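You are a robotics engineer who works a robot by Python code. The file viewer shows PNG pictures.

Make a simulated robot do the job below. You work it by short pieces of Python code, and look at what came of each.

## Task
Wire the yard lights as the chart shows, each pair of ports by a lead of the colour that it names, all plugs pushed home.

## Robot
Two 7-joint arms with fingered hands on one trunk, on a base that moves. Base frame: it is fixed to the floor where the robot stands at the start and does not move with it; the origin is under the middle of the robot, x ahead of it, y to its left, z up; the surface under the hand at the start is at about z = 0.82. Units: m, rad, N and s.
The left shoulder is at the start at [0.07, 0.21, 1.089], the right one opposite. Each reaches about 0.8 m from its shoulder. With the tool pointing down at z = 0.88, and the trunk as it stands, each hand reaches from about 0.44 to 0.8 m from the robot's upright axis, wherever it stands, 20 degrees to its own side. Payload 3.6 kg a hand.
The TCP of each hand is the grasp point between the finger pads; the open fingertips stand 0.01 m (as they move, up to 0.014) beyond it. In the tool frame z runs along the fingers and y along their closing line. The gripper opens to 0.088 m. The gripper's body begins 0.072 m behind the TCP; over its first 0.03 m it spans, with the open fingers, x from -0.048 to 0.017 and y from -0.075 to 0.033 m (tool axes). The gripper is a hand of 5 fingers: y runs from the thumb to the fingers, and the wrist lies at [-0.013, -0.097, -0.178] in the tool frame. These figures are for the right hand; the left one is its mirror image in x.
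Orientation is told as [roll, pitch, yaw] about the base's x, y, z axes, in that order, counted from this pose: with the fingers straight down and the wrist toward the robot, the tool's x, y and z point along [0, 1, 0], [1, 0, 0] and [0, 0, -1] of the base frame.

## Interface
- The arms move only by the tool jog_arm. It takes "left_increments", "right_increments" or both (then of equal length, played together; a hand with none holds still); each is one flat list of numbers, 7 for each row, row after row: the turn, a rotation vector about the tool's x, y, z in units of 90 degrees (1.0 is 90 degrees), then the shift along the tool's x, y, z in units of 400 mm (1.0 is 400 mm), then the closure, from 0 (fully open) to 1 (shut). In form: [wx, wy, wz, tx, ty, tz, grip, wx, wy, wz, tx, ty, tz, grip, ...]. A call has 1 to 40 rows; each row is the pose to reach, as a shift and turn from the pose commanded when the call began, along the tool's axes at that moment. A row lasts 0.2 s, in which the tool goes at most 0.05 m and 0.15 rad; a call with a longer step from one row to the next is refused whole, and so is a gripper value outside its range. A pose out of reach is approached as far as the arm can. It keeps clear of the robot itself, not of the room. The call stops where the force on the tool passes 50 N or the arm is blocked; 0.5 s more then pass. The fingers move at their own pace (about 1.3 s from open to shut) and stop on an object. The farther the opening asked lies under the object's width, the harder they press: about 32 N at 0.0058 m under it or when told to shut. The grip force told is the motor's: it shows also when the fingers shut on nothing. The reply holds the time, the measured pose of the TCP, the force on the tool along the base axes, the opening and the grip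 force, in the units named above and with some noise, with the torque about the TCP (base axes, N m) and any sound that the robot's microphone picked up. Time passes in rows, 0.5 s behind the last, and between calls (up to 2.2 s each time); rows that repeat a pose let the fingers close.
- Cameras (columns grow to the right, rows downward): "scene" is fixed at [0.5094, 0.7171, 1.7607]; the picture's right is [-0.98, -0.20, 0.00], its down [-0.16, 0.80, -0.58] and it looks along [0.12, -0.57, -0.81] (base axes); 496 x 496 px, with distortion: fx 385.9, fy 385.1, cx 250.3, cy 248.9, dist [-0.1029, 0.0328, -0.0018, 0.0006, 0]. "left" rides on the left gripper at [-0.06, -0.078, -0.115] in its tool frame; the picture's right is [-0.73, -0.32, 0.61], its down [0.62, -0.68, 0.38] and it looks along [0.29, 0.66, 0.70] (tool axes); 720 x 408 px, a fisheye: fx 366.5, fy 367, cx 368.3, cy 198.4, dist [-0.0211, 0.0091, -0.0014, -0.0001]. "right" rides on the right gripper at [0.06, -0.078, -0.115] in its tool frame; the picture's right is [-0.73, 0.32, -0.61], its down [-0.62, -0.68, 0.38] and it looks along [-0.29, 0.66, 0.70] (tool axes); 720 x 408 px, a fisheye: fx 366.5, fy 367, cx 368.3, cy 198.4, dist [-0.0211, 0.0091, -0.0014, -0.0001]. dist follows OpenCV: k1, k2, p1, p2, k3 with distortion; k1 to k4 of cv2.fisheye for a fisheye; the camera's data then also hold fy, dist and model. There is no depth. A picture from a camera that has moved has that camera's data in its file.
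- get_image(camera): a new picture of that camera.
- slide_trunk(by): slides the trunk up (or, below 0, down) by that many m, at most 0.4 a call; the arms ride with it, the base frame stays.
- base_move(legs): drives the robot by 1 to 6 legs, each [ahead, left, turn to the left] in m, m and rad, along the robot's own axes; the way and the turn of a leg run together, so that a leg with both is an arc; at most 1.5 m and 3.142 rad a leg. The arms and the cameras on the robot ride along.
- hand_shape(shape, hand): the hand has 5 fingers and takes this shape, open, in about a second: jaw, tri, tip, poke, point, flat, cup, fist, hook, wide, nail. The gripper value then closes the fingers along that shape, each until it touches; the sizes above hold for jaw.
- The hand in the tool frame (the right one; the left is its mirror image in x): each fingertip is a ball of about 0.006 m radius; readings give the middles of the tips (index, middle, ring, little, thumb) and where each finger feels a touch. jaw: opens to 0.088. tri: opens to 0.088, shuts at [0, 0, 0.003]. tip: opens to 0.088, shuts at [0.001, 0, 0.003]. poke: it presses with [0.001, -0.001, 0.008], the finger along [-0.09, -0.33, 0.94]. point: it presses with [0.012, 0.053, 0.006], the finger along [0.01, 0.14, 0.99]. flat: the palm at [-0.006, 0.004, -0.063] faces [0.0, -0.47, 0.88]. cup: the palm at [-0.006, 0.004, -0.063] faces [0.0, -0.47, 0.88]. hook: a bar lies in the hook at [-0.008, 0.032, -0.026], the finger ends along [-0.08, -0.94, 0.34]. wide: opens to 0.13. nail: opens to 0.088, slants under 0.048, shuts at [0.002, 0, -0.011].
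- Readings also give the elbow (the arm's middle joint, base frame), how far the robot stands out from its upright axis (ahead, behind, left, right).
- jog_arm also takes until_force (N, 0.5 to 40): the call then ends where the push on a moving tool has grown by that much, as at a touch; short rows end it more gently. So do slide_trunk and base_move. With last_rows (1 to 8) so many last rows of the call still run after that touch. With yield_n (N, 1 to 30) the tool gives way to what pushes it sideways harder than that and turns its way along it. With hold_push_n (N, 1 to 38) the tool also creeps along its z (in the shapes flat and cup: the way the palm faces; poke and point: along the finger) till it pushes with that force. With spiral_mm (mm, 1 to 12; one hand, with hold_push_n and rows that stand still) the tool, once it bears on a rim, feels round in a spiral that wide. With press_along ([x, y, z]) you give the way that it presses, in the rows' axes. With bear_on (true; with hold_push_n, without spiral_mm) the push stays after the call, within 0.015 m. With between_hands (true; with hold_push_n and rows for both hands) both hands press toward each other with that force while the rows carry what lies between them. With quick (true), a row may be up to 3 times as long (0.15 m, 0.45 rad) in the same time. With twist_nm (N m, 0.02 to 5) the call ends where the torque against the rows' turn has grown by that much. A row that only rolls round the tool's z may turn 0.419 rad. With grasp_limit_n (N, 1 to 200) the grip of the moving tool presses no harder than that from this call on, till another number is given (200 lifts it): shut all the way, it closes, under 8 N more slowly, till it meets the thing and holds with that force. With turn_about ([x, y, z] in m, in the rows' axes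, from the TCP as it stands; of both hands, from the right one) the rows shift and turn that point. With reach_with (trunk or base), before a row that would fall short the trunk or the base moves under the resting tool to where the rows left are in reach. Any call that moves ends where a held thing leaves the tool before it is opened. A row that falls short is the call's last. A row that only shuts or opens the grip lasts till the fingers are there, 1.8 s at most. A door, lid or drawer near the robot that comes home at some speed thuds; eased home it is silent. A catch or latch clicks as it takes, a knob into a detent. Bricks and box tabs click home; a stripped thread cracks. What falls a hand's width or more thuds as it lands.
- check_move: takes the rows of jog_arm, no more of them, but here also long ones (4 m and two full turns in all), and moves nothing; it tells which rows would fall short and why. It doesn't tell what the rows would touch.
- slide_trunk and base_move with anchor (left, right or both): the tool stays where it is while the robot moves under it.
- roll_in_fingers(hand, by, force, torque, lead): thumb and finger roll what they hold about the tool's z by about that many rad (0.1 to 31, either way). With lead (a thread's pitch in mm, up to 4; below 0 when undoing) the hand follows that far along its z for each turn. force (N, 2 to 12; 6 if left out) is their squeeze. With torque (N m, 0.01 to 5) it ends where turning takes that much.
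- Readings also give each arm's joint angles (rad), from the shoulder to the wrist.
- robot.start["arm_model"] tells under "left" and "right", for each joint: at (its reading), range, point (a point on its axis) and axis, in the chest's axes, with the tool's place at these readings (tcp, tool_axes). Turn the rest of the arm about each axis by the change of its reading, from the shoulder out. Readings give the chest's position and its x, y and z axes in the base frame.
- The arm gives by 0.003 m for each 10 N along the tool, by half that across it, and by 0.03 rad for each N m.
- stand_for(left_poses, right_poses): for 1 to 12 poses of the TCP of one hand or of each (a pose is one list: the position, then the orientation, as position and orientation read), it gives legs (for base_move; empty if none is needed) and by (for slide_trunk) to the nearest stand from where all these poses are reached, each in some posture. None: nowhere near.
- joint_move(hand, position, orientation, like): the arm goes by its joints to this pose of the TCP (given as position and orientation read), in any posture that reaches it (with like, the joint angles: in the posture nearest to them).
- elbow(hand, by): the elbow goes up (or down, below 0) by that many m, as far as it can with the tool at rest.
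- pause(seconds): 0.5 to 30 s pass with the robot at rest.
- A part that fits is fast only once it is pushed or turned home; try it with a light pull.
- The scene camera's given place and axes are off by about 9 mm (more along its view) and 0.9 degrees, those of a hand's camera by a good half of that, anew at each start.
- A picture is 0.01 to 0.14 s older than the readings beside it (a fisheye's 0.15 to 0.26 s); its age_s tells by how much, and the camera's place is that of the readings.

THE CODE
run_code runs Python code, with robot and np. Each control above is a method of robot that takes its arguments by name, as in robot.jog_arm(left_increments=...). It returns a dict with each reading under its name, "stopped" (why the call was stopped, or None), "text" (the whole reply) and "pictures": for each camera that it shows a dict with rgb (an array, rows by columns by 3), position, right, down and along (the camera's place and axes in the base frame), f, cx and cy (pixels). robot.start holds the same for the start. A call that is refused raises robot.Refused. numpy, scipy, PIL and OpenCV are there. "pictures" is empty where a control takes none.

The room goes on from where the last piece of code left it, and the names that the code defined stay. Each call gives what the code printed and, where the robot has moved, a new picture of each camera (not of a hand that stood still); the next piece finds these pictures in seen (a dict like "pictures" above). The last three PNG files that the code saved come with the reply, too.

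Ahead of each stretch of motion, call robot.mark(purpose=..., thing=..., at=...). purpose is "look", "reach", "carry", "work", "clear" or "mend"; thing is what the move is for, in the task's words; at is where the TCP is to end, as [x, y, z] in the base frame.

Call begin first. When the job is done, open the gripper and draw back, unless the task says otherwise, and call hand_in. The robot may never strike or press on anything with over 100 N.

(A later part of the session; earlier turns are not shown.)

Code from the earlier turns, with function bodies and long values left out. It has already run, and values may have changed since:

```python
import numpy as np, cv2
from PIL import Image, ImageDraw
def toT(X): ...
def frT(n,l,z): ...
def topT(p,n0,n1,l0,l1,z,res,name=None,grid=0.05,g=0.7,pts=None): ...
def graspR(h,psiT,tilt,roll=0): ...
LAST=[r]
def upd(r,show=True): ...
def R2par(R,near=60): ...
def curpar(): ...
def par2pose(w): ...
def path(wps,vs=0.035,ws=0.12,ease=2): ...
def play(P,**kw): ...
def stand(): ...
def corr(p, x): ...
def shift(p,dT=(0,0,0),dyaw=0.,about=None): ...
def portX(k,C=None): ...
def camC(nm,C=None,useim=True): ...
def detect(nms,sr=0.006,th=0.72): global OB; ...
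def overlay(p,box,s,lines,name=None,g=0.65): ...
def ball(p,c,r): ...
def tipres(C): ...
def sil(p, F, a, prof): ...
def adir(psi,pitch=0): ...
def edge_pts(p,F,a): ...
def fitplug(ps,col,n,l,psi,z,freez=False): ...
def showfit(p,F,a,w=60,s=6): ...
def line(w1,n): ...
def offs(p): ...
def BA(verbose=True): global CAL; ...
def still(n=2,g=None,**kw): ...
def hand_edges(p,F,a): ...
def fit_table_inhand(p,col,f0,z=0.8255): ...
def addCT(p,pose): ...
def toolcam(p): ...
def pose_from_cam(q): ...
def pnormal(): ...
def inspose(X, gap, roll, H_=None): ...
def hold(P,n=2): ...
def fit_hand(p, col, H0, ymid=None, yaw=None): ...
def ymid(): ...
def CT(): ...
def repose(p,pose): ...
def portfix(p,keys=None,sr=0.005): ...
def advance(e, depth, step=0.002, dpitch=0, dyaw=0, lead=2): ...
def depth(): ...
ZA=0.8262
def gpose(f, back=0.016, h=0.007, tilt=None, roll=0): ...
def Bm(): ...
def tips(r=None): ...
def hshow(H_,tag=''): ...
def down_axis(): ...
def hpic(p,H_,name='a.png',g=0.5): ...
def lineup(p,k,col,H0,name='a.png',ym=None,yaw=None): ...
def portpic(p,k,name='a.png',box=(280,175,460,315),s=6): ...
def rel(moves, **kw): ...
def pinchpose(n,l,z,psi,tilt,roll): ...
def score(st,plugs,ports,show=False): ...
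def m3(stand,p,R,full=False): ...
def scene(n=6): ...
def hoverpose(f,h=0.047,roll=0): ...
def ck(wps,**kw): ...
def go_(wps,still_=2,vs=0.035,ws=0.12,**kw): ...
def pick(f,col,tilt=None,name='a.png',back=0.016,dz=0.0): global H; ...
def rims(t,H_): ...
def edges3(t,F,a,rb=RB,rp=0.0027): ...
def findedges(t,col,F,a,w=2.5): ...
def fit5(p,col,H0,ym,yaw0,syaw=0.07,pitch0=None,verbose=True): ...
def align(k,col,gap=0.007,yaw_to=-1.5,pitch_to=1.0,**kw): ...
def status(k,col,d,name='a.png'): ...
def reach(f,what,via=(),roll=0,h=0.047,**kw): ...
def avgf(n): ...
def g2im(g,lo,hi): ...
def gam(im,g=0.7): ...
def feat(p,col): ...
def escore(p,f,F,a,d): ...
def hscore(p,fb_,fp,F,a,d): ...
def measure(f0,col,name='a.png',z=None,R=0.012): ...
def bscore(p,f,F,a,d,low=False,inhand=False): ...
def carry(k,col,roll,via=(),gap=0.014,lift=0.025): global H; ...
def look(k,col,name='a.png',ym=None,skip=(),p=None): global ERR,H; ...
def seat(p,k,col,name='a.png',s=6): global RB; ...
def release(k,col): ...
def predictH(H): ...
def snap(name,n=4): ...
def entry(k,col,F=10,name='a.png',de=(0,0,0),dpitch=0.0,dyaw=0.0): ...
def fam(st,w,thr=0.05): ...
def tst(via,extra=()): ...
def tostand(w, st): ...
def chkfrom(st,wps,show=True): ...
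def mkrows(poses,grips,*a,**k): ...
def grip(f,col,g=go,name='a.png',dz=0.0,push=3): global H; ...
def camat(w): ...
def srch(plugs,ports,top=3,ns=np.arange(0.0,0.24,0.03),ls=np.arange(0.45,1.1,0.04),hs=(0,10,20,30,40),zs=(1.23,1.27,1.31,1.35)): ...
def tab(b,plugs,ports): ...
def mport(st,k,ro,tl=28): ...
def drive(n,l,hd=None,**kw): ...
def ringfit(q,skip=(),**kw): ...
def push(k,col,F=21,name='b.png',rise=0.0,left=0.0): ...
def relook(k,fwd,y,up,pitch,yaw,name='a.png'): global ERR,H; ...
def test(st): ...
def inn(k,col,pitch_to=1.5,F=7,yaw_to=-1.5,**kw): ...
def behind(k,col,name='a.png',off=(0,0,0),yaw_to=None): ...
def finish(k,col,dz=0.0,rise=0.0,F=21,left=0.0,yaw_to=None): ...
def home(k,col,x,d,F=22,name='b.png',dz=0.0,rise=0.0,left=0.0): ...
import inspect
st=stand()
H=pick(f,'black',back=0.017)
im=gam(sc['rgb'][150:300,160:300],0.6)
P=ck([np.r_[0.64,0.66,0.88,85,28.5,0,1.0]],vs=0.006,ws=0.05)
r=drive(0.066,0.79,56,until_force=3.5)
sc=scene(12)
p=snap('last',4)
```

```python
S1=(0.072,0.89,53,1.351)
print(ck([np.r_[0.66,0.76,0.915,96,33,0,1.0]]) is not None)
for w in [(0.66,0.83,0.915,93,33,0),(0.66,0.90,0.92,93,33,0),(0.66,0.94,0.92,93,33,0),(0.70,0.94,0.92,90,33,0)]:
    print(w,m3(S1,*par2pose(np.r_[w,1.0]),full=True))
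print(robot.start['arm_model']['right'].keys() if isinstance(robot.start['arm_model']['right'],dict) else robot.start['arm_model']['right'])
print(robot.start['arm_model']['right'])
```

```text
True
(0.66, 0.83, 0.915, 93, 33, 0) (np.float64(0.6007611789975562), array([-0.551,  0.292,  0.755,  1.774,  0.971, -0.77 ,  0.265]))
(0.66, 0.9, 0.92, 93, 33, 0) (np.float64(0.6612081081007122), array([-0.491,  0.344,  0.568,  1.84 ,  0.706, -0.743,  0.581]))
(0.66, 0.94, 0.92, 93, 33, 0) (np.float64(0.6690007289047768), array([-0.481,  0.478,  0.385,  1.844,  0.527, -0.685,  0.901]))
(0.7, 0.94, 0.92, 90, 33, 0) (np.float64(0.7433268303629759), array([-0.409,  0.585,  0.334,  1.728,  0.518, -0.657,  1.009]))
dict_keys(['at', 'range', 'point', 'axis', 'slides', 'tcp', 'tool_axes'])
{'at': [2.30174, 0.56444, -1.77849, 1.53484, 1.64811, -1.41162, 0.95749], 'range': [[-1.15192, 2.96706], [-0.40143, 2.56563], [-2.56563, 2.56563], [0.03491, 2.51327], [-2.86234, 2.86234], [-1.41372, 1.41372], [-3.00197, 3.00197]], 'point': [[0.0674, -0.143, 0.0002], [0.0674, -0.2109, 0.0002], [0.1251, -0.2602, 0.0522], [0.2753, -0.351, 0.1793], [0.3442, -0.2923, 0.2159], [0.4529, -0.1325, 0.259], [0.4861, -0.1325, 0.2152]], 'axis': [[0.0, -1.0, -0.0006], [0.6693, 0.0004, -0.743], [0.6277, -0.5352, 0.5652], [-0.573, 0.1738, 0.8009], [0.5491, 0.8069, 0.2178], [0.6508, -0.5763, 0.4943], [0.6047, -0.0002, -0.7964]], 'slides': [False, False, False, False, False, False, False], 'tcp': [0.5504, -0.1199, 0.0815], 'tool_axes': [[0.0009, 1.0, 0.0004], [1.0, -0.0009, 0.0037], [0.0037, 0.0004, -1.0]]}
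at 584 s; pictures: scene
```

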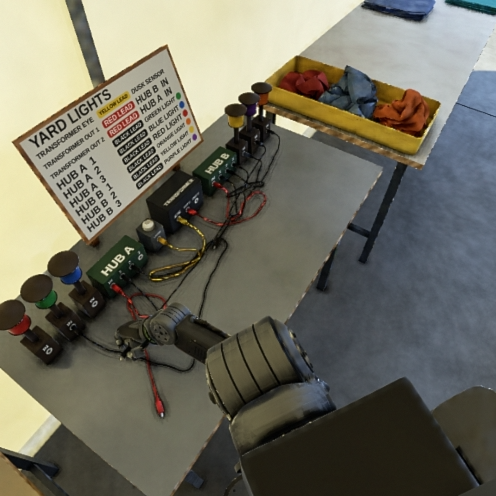

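```python
P=ck([np.r_[0.66,0.745,0.915,96,33,0,1.0]],vs=0.006,ws=0.03)
r=play(hold(P,3),until_force=3.5,grasp_limit_n=10);tips()
if not r['stopped']:
    r=drive(0.072,0.89,53,until_force=3.0);tips()
print(curpar())
sc=scene(12)
topT(sc,0.5,0.86,-0.2,0.6,ZA+0.005,0.0007,'c.png',g=0.6)
p=snap('last',4);hpic(p,predictH(H),'a.png')
```

```text
t 586.9 stop None T [0.6608, 0.7447, 0.9162] F(n,l,z) [ 0.6 -1.8 -0.6] M [ 0.03  0.01 -0.02] open 0.0059 gf 10.0 q [-0.54  0.28  0.82  1.74  1.03 -0.81  0.18]
   ["right joints allow a turn about the tool's z of: [0.873, -1.745]"]
  (fwd,y,up) mm from pinch: idx [ 2.1  6.7 -0.6] thumb [ -2.5 -11.6   0. ] touch [[1.1, 3.8, -0.5], None, None, None, [-0.6, -8.2, 0.0]]
t 589.7 stop None T [0.6646, 0.8077, 0.916] F(n,l,z) [ 0.1 -1.4  0.5] M [0.02 0.04 0.  ] open 0.0061 gf 10.2 q [-0.54  0.28  0.82  1.74  1.03 -0.81  0.18]
[ 0.084  0.05  -0.055] [0.3823, 0.7983, 0.559] [ 0.072  0.885 53.028  1.35 ]
  (fwd,y,up) mm from pinch: idx [ 2.1  6.7 -0.6] thumb [ -2.5 -11.6   0. ] touch [[1.6, 4.1, -0.0], None, None, None, [-0.2, -8.2, -0.6]]
[ 0.665  0.808  0.916 92.895 32.945 -0.115  1.   ]
at 590 s; pictures: scene, right, left, c.png, a.png
```

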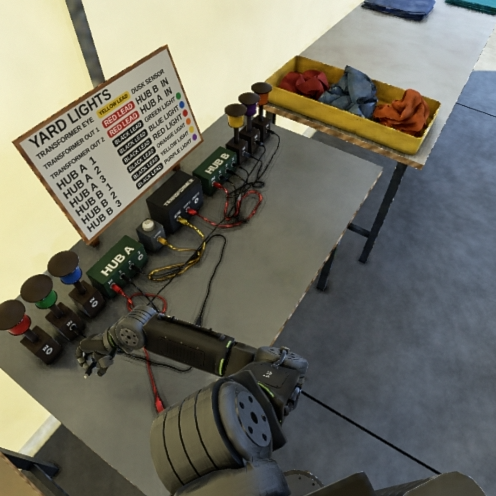

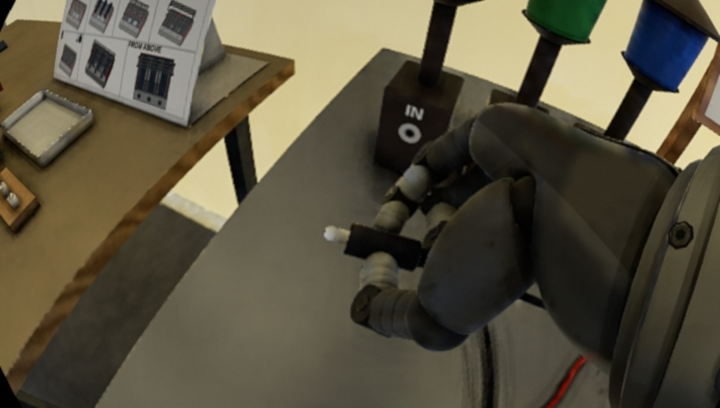

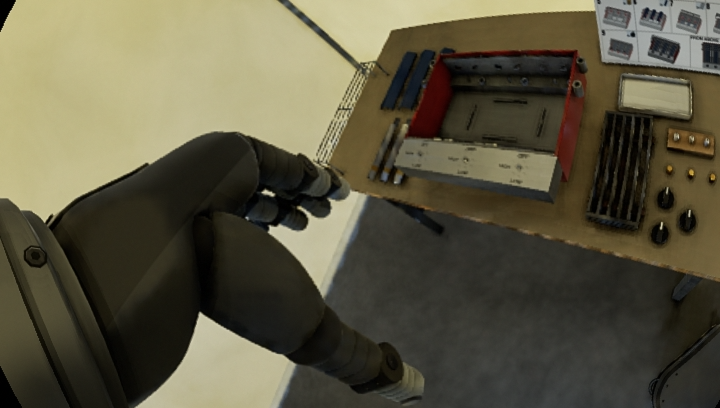

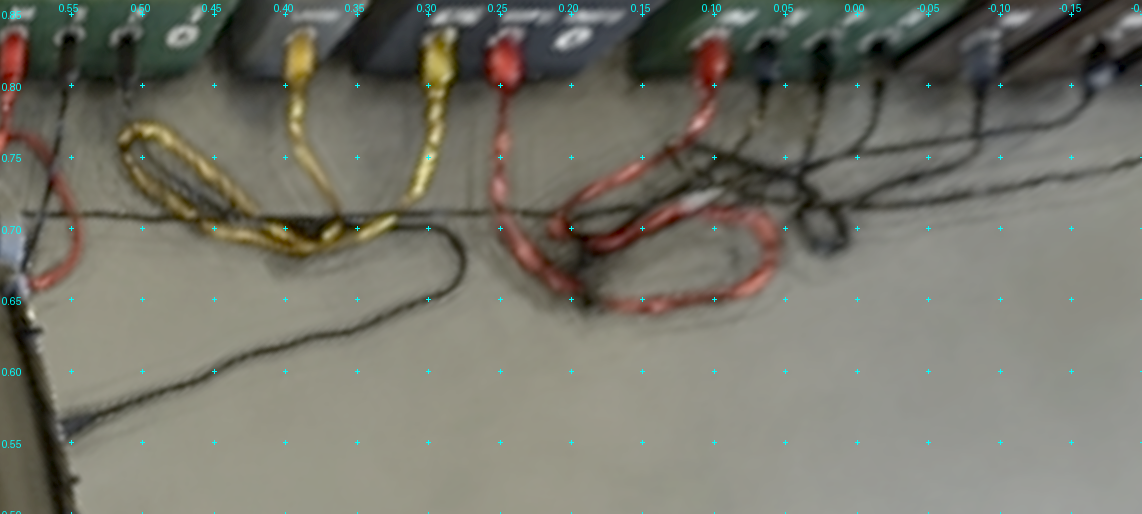

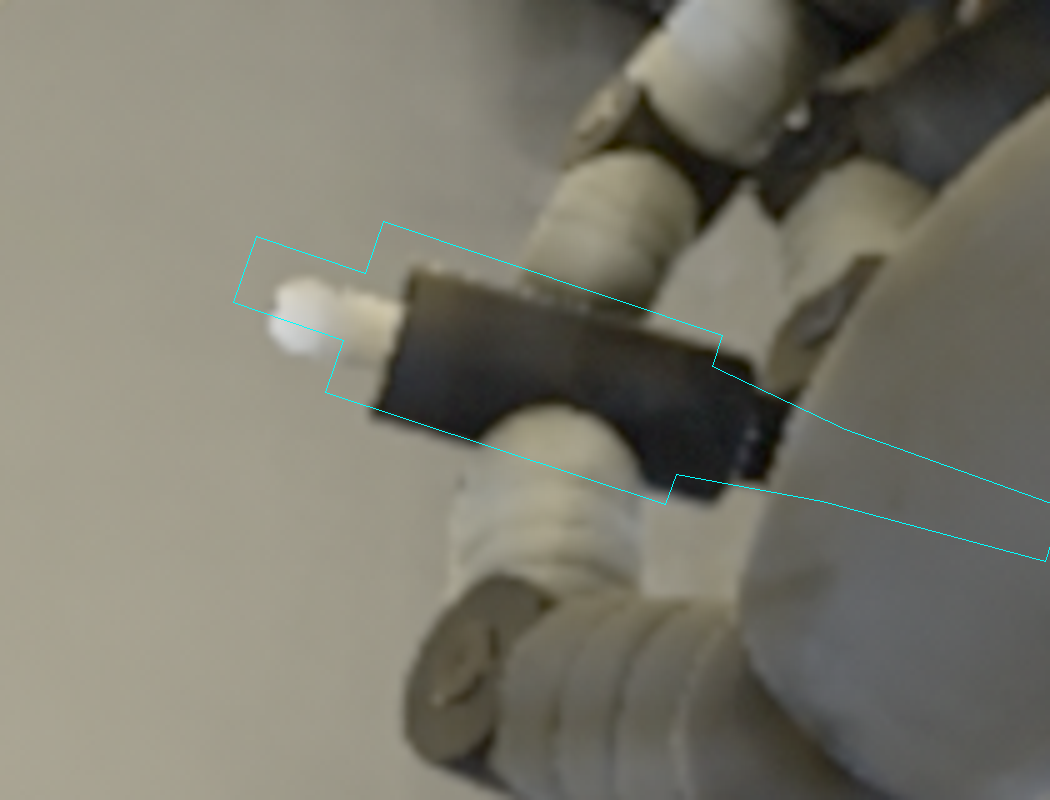

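```python
P=ck([np.r_[0.665,0.89,0.925,94,33,0,1.0]],vs=0.005,ws=0.03)
r=play(hold(P,3),until_force=3.5);tips()
print(curpar(), toT(LAST[0].get('right_mean force',[0,0,0])))
sc=scene(12)
topT(sc,0.5,0.86,-0.2,0.6,ZA+0.005,0.0007,'c.png',g=0.6)
p=snap('last',4);hpic(p,predictH(H),'a.png')
```

```text
t 592.3 stop stopped in row 10 (right hand): the force on the tool changed by as much as was asked; the commanded pose now lies on the row's line, as far along as the tool got T [0.6643, 0.838, 0.9195] F(n,l,z) [ 0.2 -4.4 -0.3] M [0.06 0.01 0.01] open 0.0061 gf 10.1 q [-0.49  0.27  0.77  1.78  0.93 -0.83  0.26]
   ["right joints allow a turn about the tool's z of: [0.873, -1.92]", "stopped in row 10 (right hand): the force on the tool changed by as much as was asked; the commanded pose now lies on the row's line, as far along as the tool got"]
  (fwd,y,up) mm from pinch: idx [ 2.1  6.7 -0.6] thumb [ -2.5 -11.6   0. ] touch [[1.8, 3.9, -0.8], None, None, None, [-1.2, -8.5, -1.3]]
[ 0.664  0.838  0.919 93.41  33.002 -0.057  1.   ] [0. 0. 0.]
at 593 s; pictures: scene, right, c.png, a.png
```

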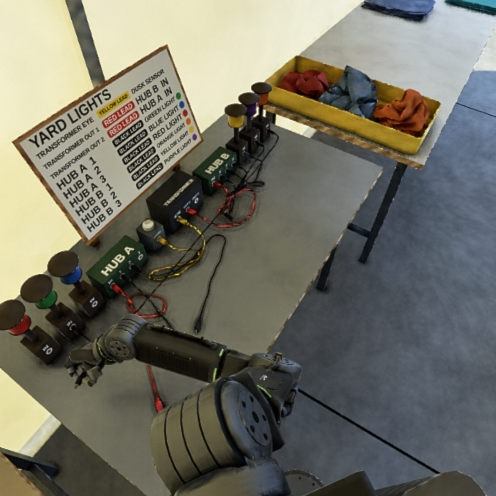

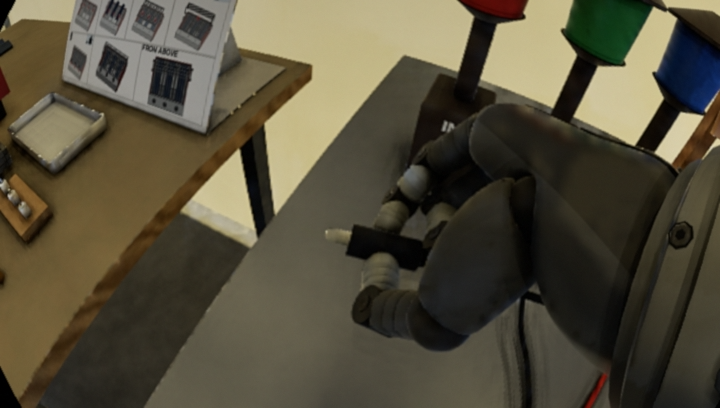

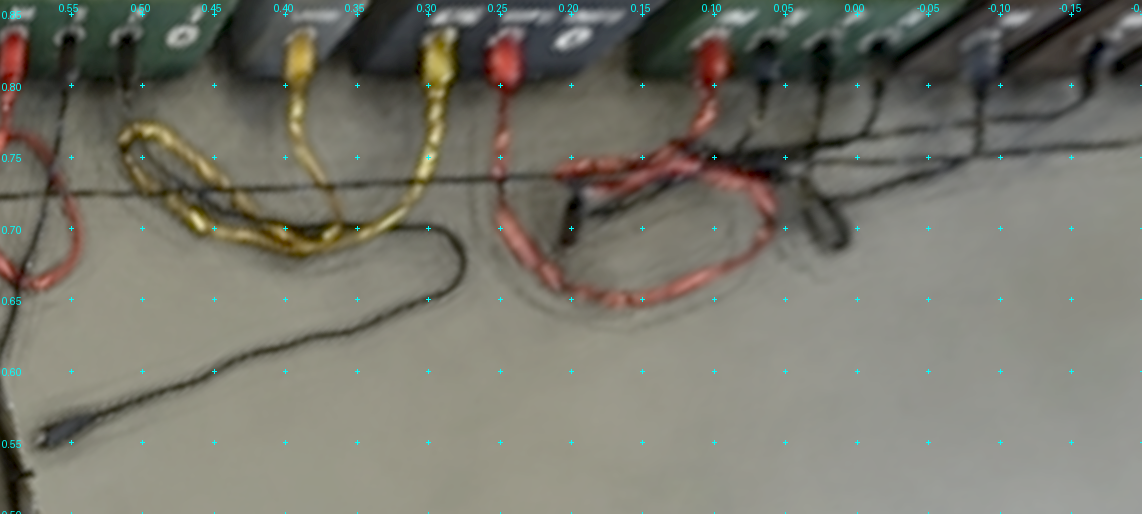

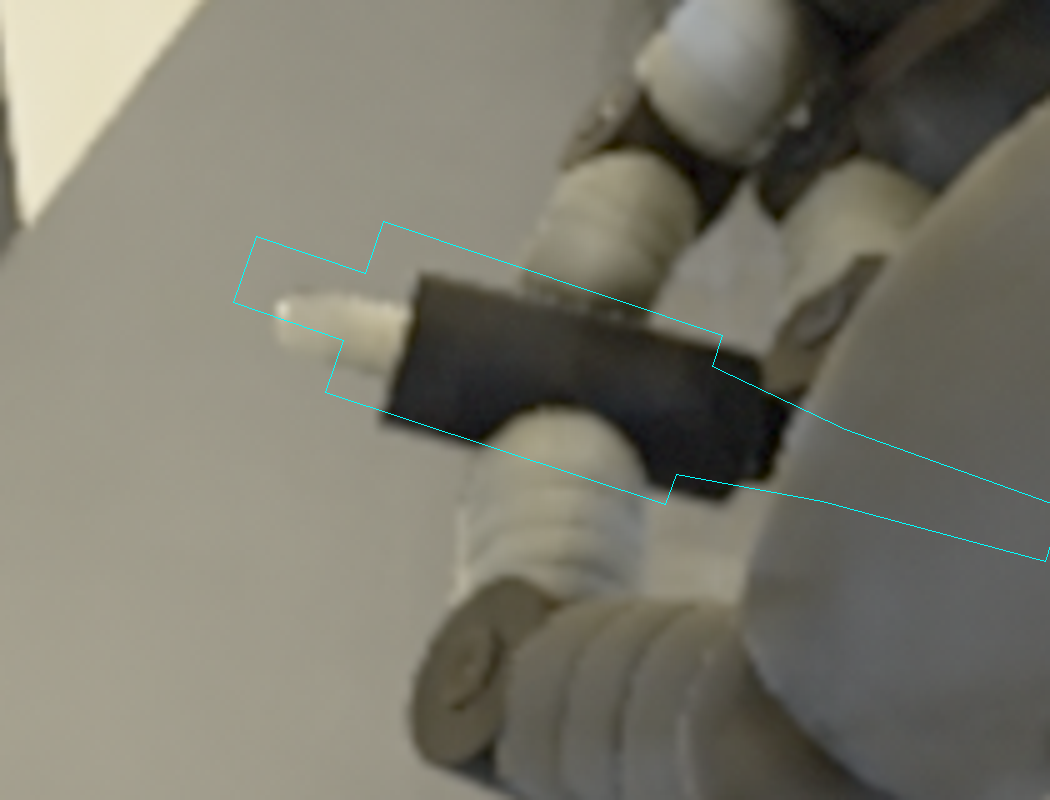

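```python
sc=scene(24)
im=gam(sc['rgb'][165:245,185:265],0.55)
Image.fromarray(im).resize((1040,1040),Image.BICUBIC).save('b.png')
topT(sc,0.6,0.85,-0.05,0.33,0.86,0.00035,'a.png',g=0.55)
print(sc['position'],toT(sc['position']))
```

```text
[0.508 0.721 1.763] [0.216 0.855 1.763]
at 593 s; pictures: b.png, a.png
```

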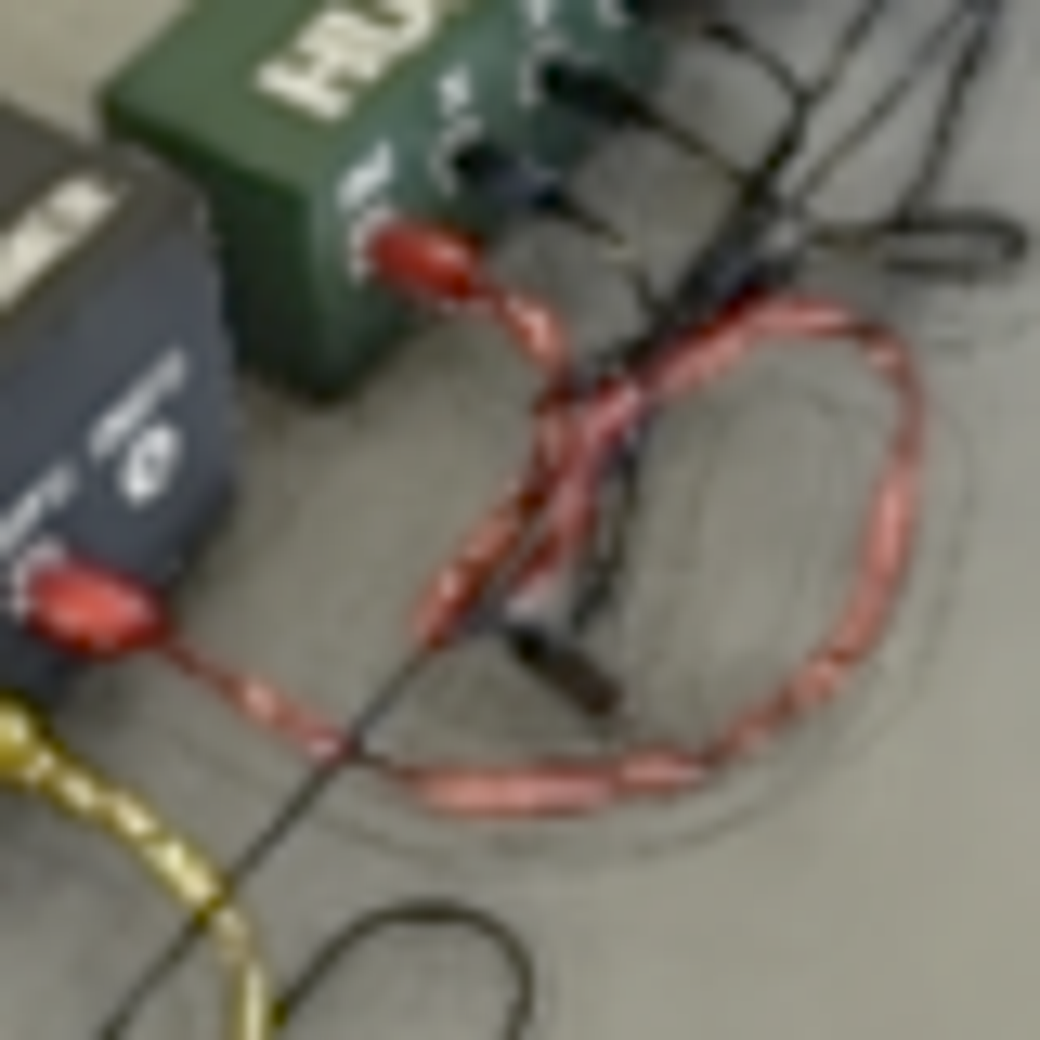

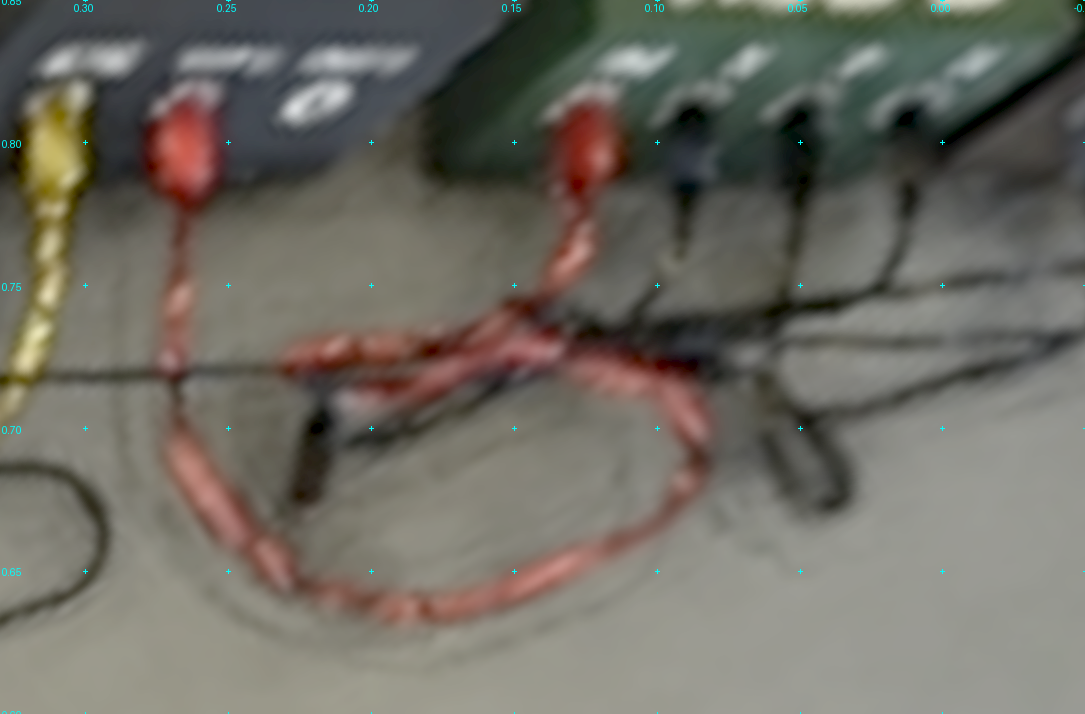

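```python
P=ck([np.r_[0.665,0.865,0.96,93.5,36,0,1.0]],vs=0.003,ws=0.03)
r=play(hold(P,3),until_force=3.0);tips()
print(curpar(), toT(LAST[0].get('right_mean force',[0,0,0])))
sc=scene(24)
im=gam(sc['rgb'][165:245,185:265],0.55)
Image.fromarray(im).resize((1040,1040),Image.BICUBIC).save('b.png')
p=snap('last',4);hpic(p,predictH(H),'a.png')
```

```text
t 595.6 stop stopped in row 9 (right hand): the force on the tool changed by as much as was asked; the commanded pose now lies on the row's line, as far along as the tool got T [0.6669, 0.8465, 0.9331] F(n,l,z) [ 0.7 -2.5 -1.4] M [ 0.04 -0.02  0.02] open 0.0064 gf 10.3 q [-0.48  0.27  0.78  1.82  0.92 -0.86  0.3 ]
   ["right joints allow a turn about the tool's z of: [0.873, -1.92]", "stopped in row 9 (right hand): the force on the tool changed by as much as was asked; the commanded pose now lies on the row's line, as far along as the tool got"]
  (fwd,y,up) mm from pinch: idx [ 2.1  6.7 -0.6] thumb [ -0.2 -11.5   0.1] touch [[1.9, 4.3, -0.1], None, None, None, [1.0, -8.3, 0.5]]
[ 0.667  0.847  0.933 93.353 34.263  0.172  1.   ] [0. 0. 0.]
at 613 s; pictures: scene, right, b.png, a.png
```

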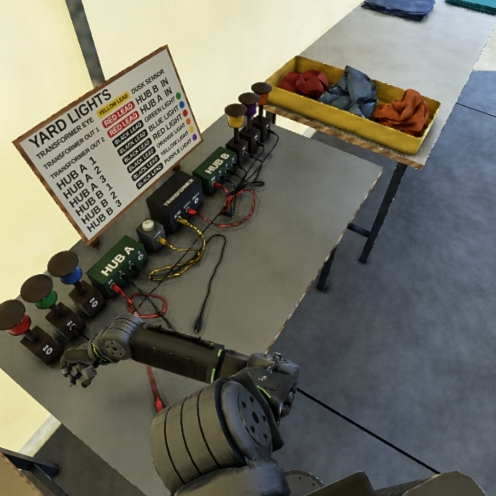

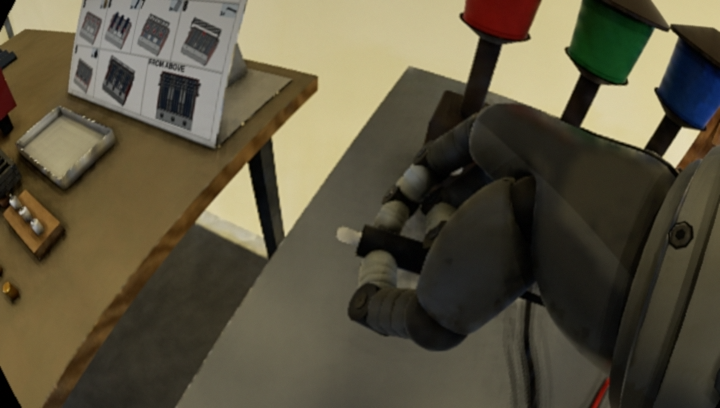

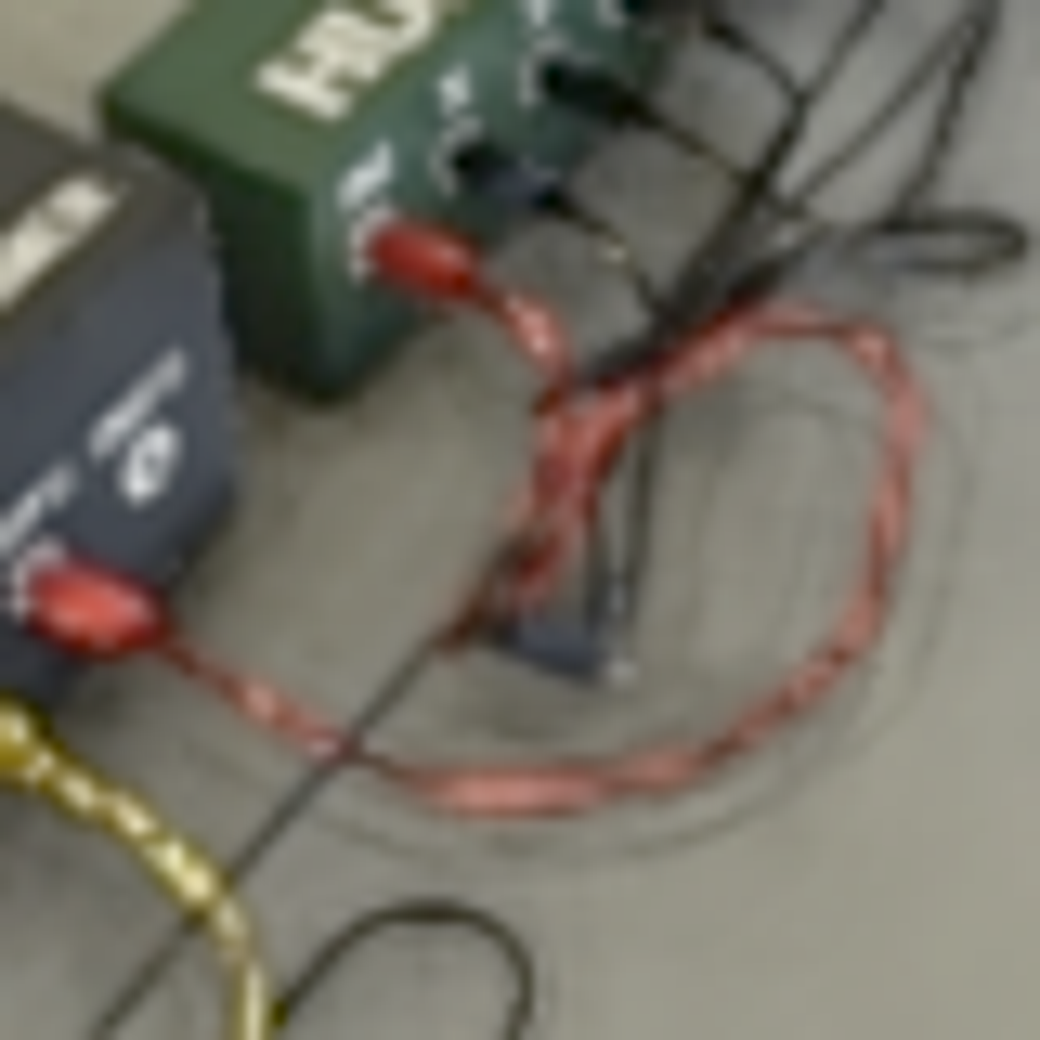

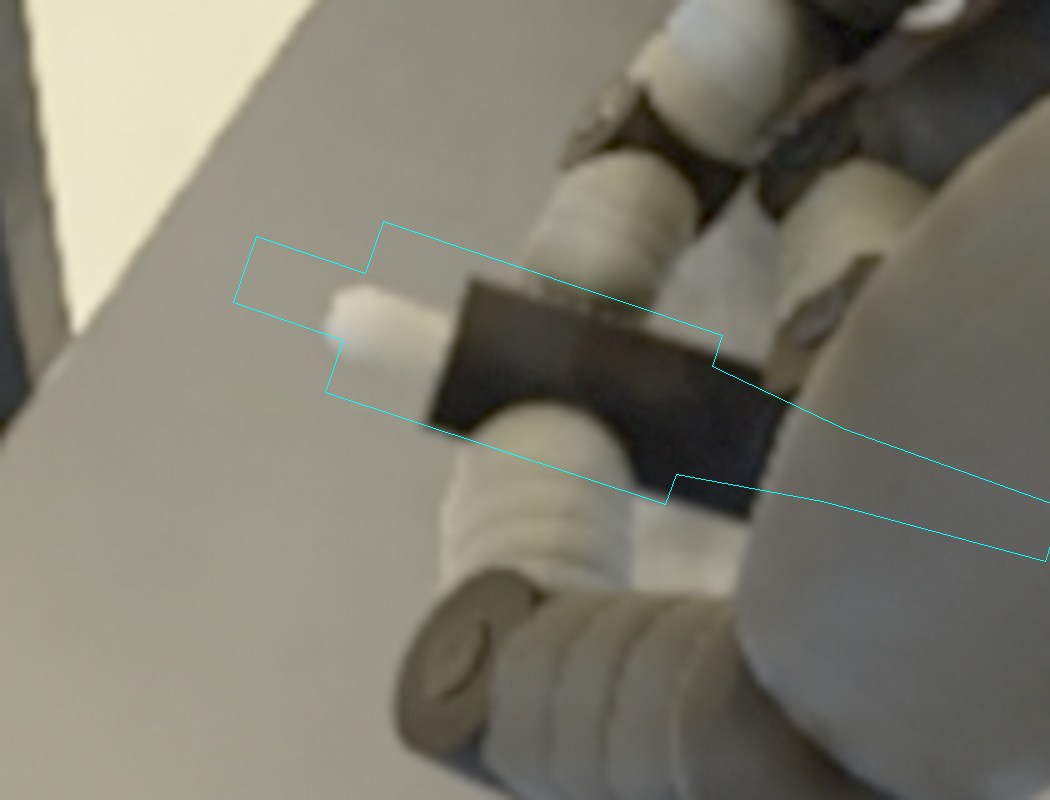

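```python
def arcw(th,r,n=0.675):
    t=np.radians(th);return np.r_[n,-0.06+r*np.cos(t),0.858+r*np.sin(t),93,29+th*0.9,0,1.0]
c=curpar();print(c,np.hypot(c[1]+0.06,c[2]-0.858),np.degrees(np.arctan2(c[2]-0.858,c[1]+0.06)))
for th in (8,15,22,30,38):
    w=arcw(th,0.875);print(th,w.round(3),m3(stand(),*par2pose(w),full=True))
print(ck([arcw(7,0.875),arcw(15,0.875),arcw(22,0.875),arcw(30,0.875),arcw(30,0.93)]) is not None)
```

```text
[ 0.667  0.847  0.933 93.353 34.263  0.172  1.   ] 0.9096370543611594 4.735752949520304
8 [ 0.675  0.806  0.98  93.    36.2    0.     1.   ] (np.float64(0.5224135635170244), array([-0.603,  0.362,  0.888,  1.865,  1.096, -0.891,  0.323]))
15 [ 0.675  0.785  1.084 93.    42.5    0.     1.   ] (np.float64(0.38990930806110136), array([-0.721,  0.448,  1.116,  1.999,  1.323, -1.024,  0.447]))
22 [ 0.675  0.751  1.186 93.    48.8    0.     1.   ] (np.float64(0.2698349272428362), array([-0.882,  0.553,  1.393,  1.997,  1.624, -1.098,  0.518]))
30 [ 0.675  0.698  1.295 93.    56.     0.     1.   ] (np.float64(0.1299477705689771), array([-0.98 ,  0.668,  1.723,  1.828,  1.891, -1.284,  0.549]))
38 [ 0.675  0.63   1.397 93.    63.2    0.     1.   ] (np.float64(-0.26446197513162395), array([ 3.14 ,  0.627,  1.259,  1.483, -1.858, -1.678, -0.896]))
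True
at 616 s; pictures: scene
```

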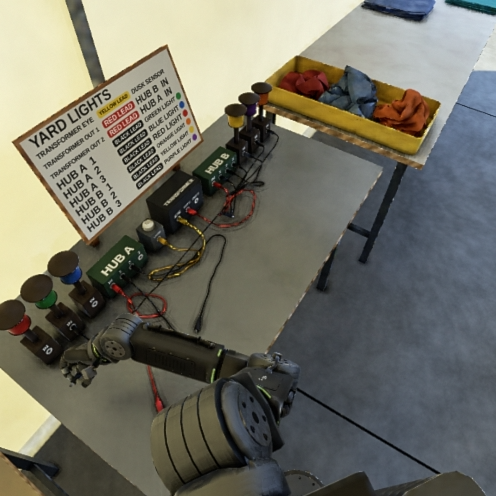

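```python
robot.mark(purpose='mend',thing='black lead, free its far plug from the hooked cords',at=frT(*arcw(20,0.87)[:3]).tolist())
P=ck([arcw(5.5,0.865),arcw(12,0.86),arcw(20,0.865)],vs=0.014,ws=0.05)
r=play(hold(P,3));tips()
print(curpar(), toT(LAST[0].get('right_mean force',[0,0,0])))
def peek():
    sc=scene(8)
    im=gam(sc['rgb'][140:250,175:285],0.55)
    Image.fromarray(im).resize((1040,1040),Image.BICUBIC).save('b.png')
    p=snap('last',2);hpic(p,predictH(H),'a.png')
peek()
```

```text
t 622.6 stop None T [0.6725, 0.7544, 1.1527] F(n,l,z) [ 0.4 -0.4 -0.6] M [ 0.01 -0.02 -0.02] open 0.0061 gf 10.0 q [-0.71  0.48  1.34  2.    1.49 -1.2   0.46]
   ["right joints allow a turn about the tool's z of: [1.047, -1.396]"]
  (fwd,y,up) mm from pinch: idx [ 2.1  6.7 -0.6] thumb [ -1.  -11.8   0.2] touch [[2.2, 3.7, -0.3], None, None, None, [-1.4, -7.8, 0.1]]
[ 0.673  0.754  1.153 93.181 46.868 -0.229  1.   ] [ 0.116 -0.609 -0.24 ]
at 629 s; pictures: scene, right, b.png, a.png
```

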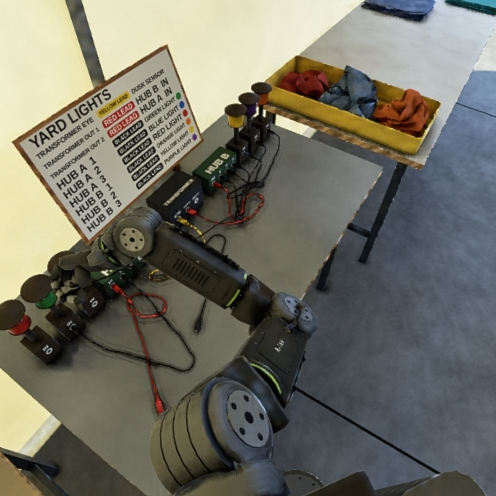

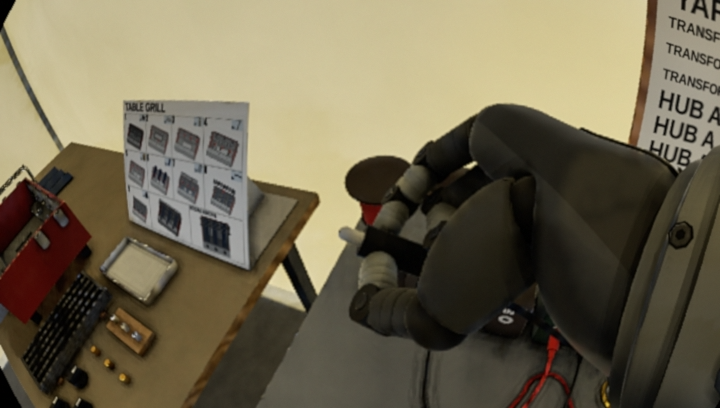

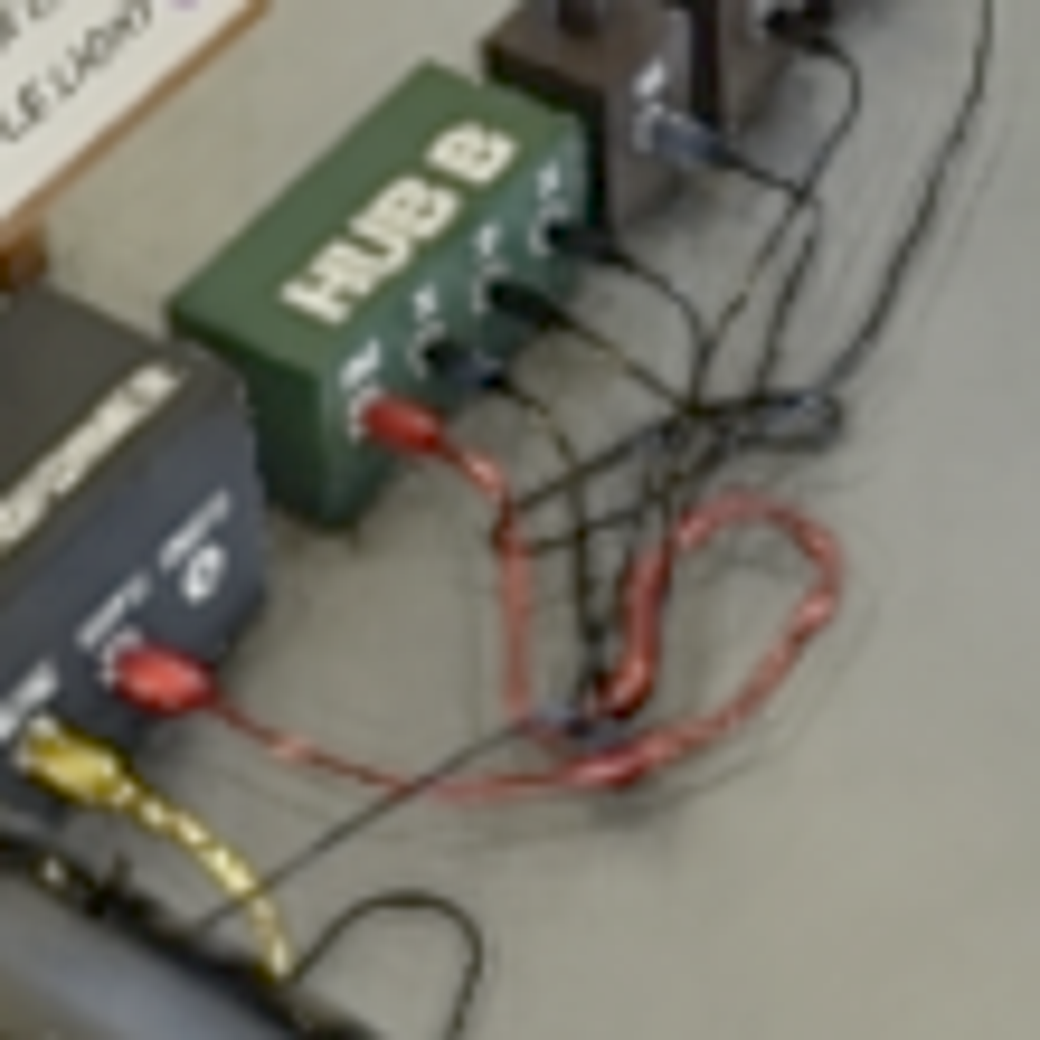

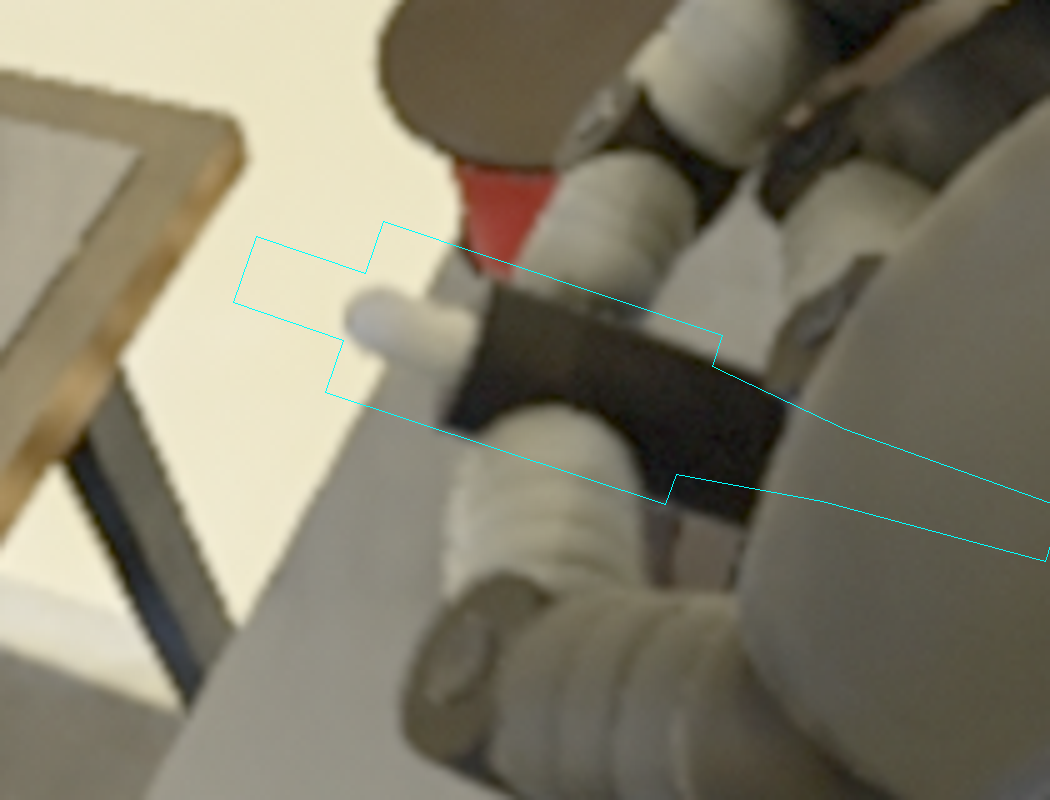

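```python
P=ck([arcw(25,0.88),arcw(29,0.92)],vs=0.005,ws=0.05)
r=play(P,until_force=2.3);tips()
c=curpar();print(c,np.hypot(c[1]+0.06,c[2]-0.858),np.degrees(np.arctan2(c[2]-0.858,c[1]+0.06)))
def peek(n=3):
    sc=scene(n)
    im=gam(sc['rgb'][140:250,165:275],0.55)
    Image.fromarray(im).resize((1040,1040),Image.BICUBIC).save('b.png')
    p=snap('last',1);hpic(p,predictH(H),'a.png')
peek()
```

```text
t 635.2 stop stopped in row 31 (right hand): the force on the tool changed by as much as was asked; the commanded pose now lies on the row's line, as far along as the tool got T [0.6753, 0.7396, 1.2866] F(n,l,z) [ 0.5 -1.4 -0.6] M [0.04 0.01 0.  ] open 0.006 gf 10.1 q [-0.91  0.68  1.65  1.96  1.77 -1.25  0.67]
   ["right joints allow a turn about the tool's z of: [0.524, -1.396]", "stopped in row 31 (right hand): the force on the tool changed by as much as was asked; the commanded pose now lies on the row's line, as far along as the tool got"]
  (fwd,y,up) mm from pinch: idx [ 2.1  6.7 -0.6] thumb [ -1.  -11.8   0.2] touch [[2.7, 4.2, 0.0], None, None, None, [-0.5, -8.3, 0.2]]
[ 0.675  0.74   1.287 93.009 54.374 -0.     1.   ] 0.907251348616515 28.191235146788376
at 638 s; pictures: scene, right, b.png, a.png
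```

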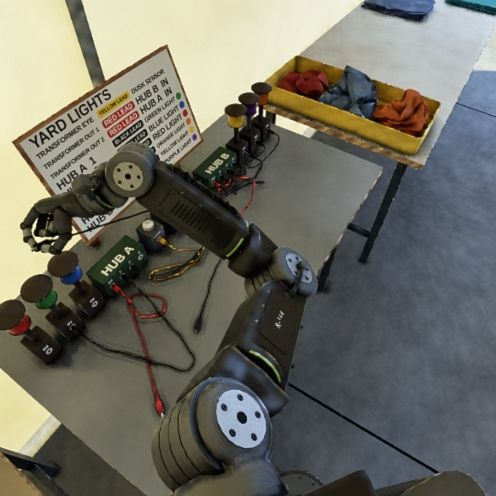

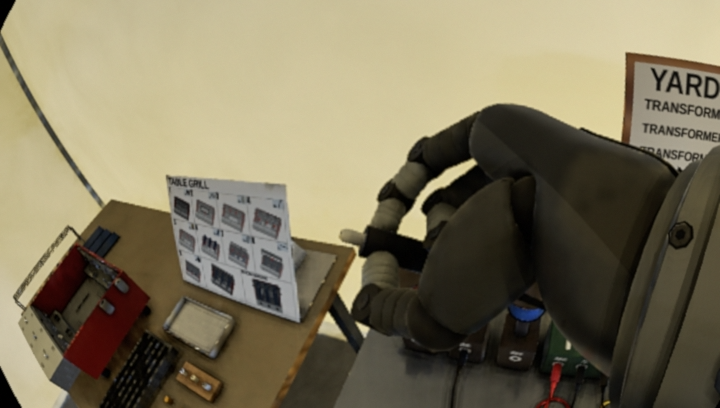

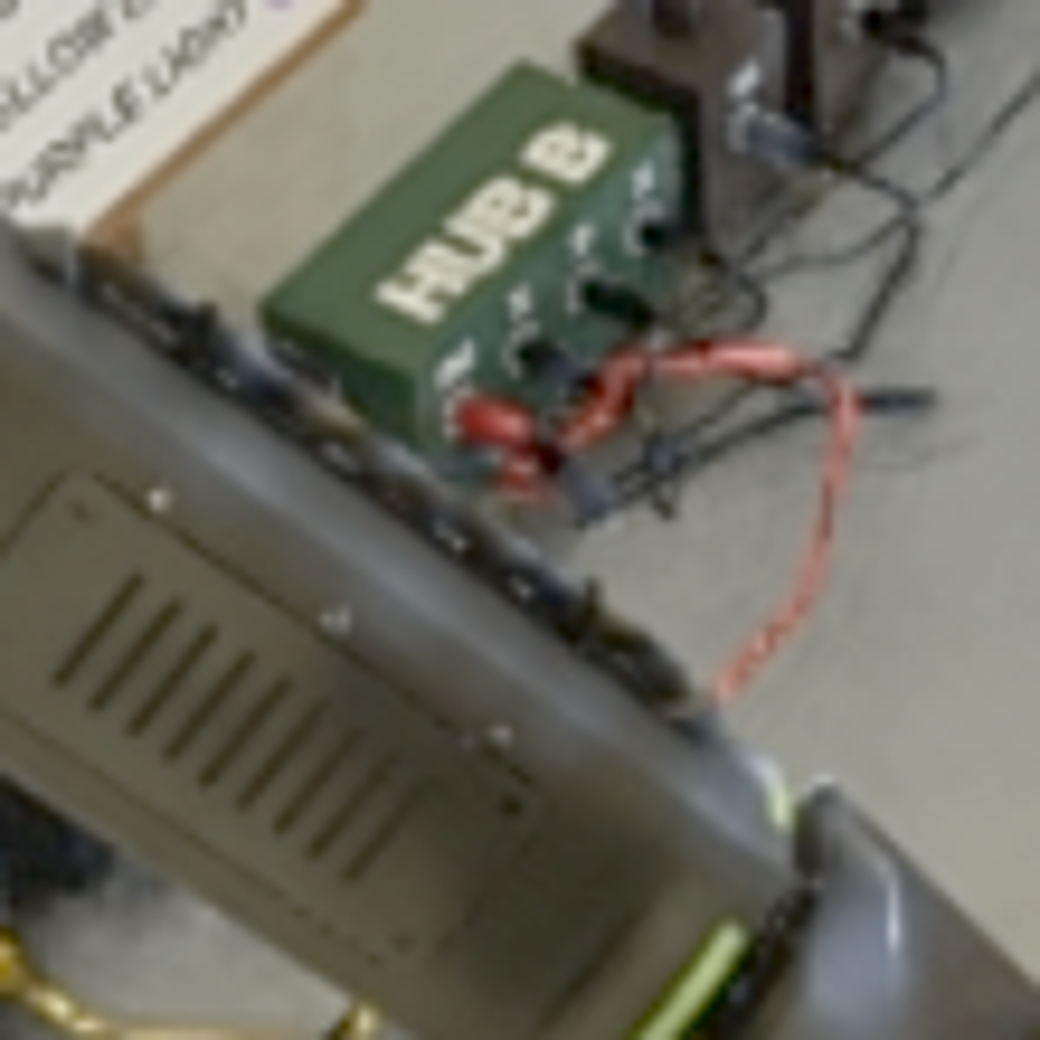

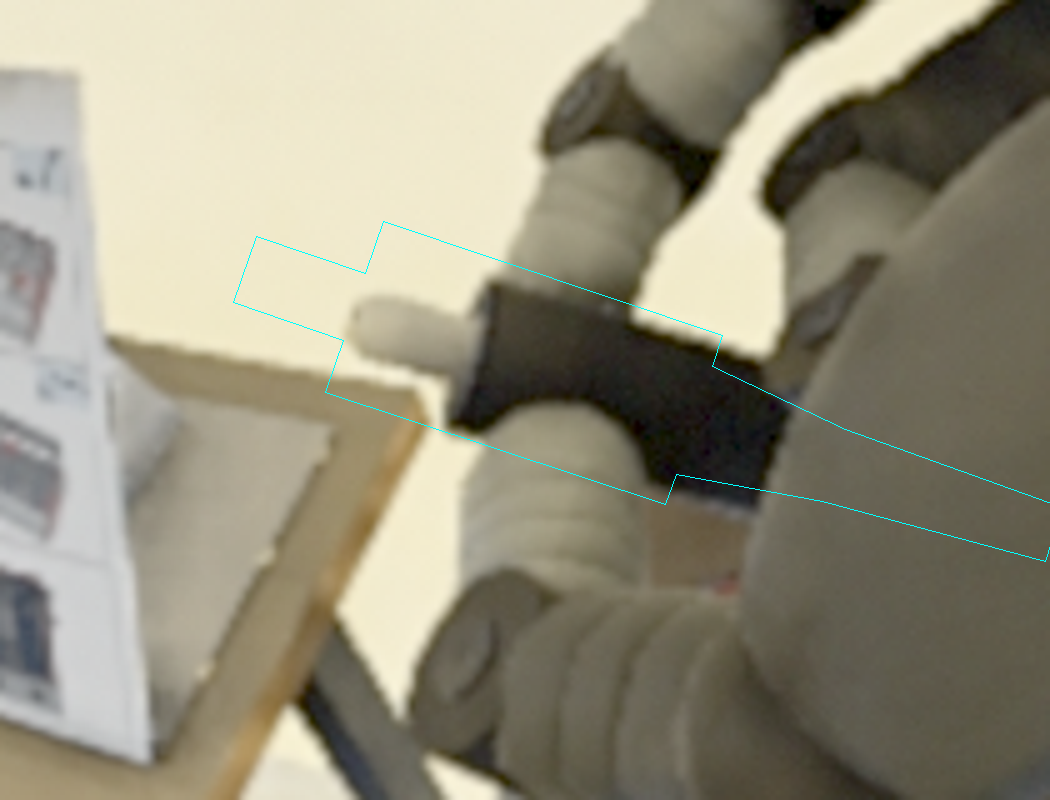

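```python
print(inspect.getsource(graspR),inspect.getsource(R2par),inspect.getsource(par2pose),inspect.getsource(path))
st=stand()
for zc in (1.35,1.40):
  for P_ in [(0.64,0.18,1.45),(0.64,0.12,1.55),(0.66,0.20,1.58)]:
    res=[]
    for ps in range(-90,61,15):
        for tl in (55,70,85,100):
            for ro in (-30,0,30):
                m,q=m3(st[:3]+(zc,),*par2pose(np.r_[P_,ps,tl,ro,1.0]),full=True)
                res.append((round(float(m),2),ps,tl,ro))
    res.sort(reverse=True);print(zc,P_,res[:6])
```

```text
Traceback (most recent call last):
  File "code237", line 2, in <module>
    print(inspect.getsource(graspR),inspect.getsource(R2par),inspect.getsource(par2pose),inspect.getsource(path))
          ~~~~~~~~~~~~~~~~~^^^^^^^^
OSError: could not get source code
at 638 s; pictures: none, as the robot has not moved
```

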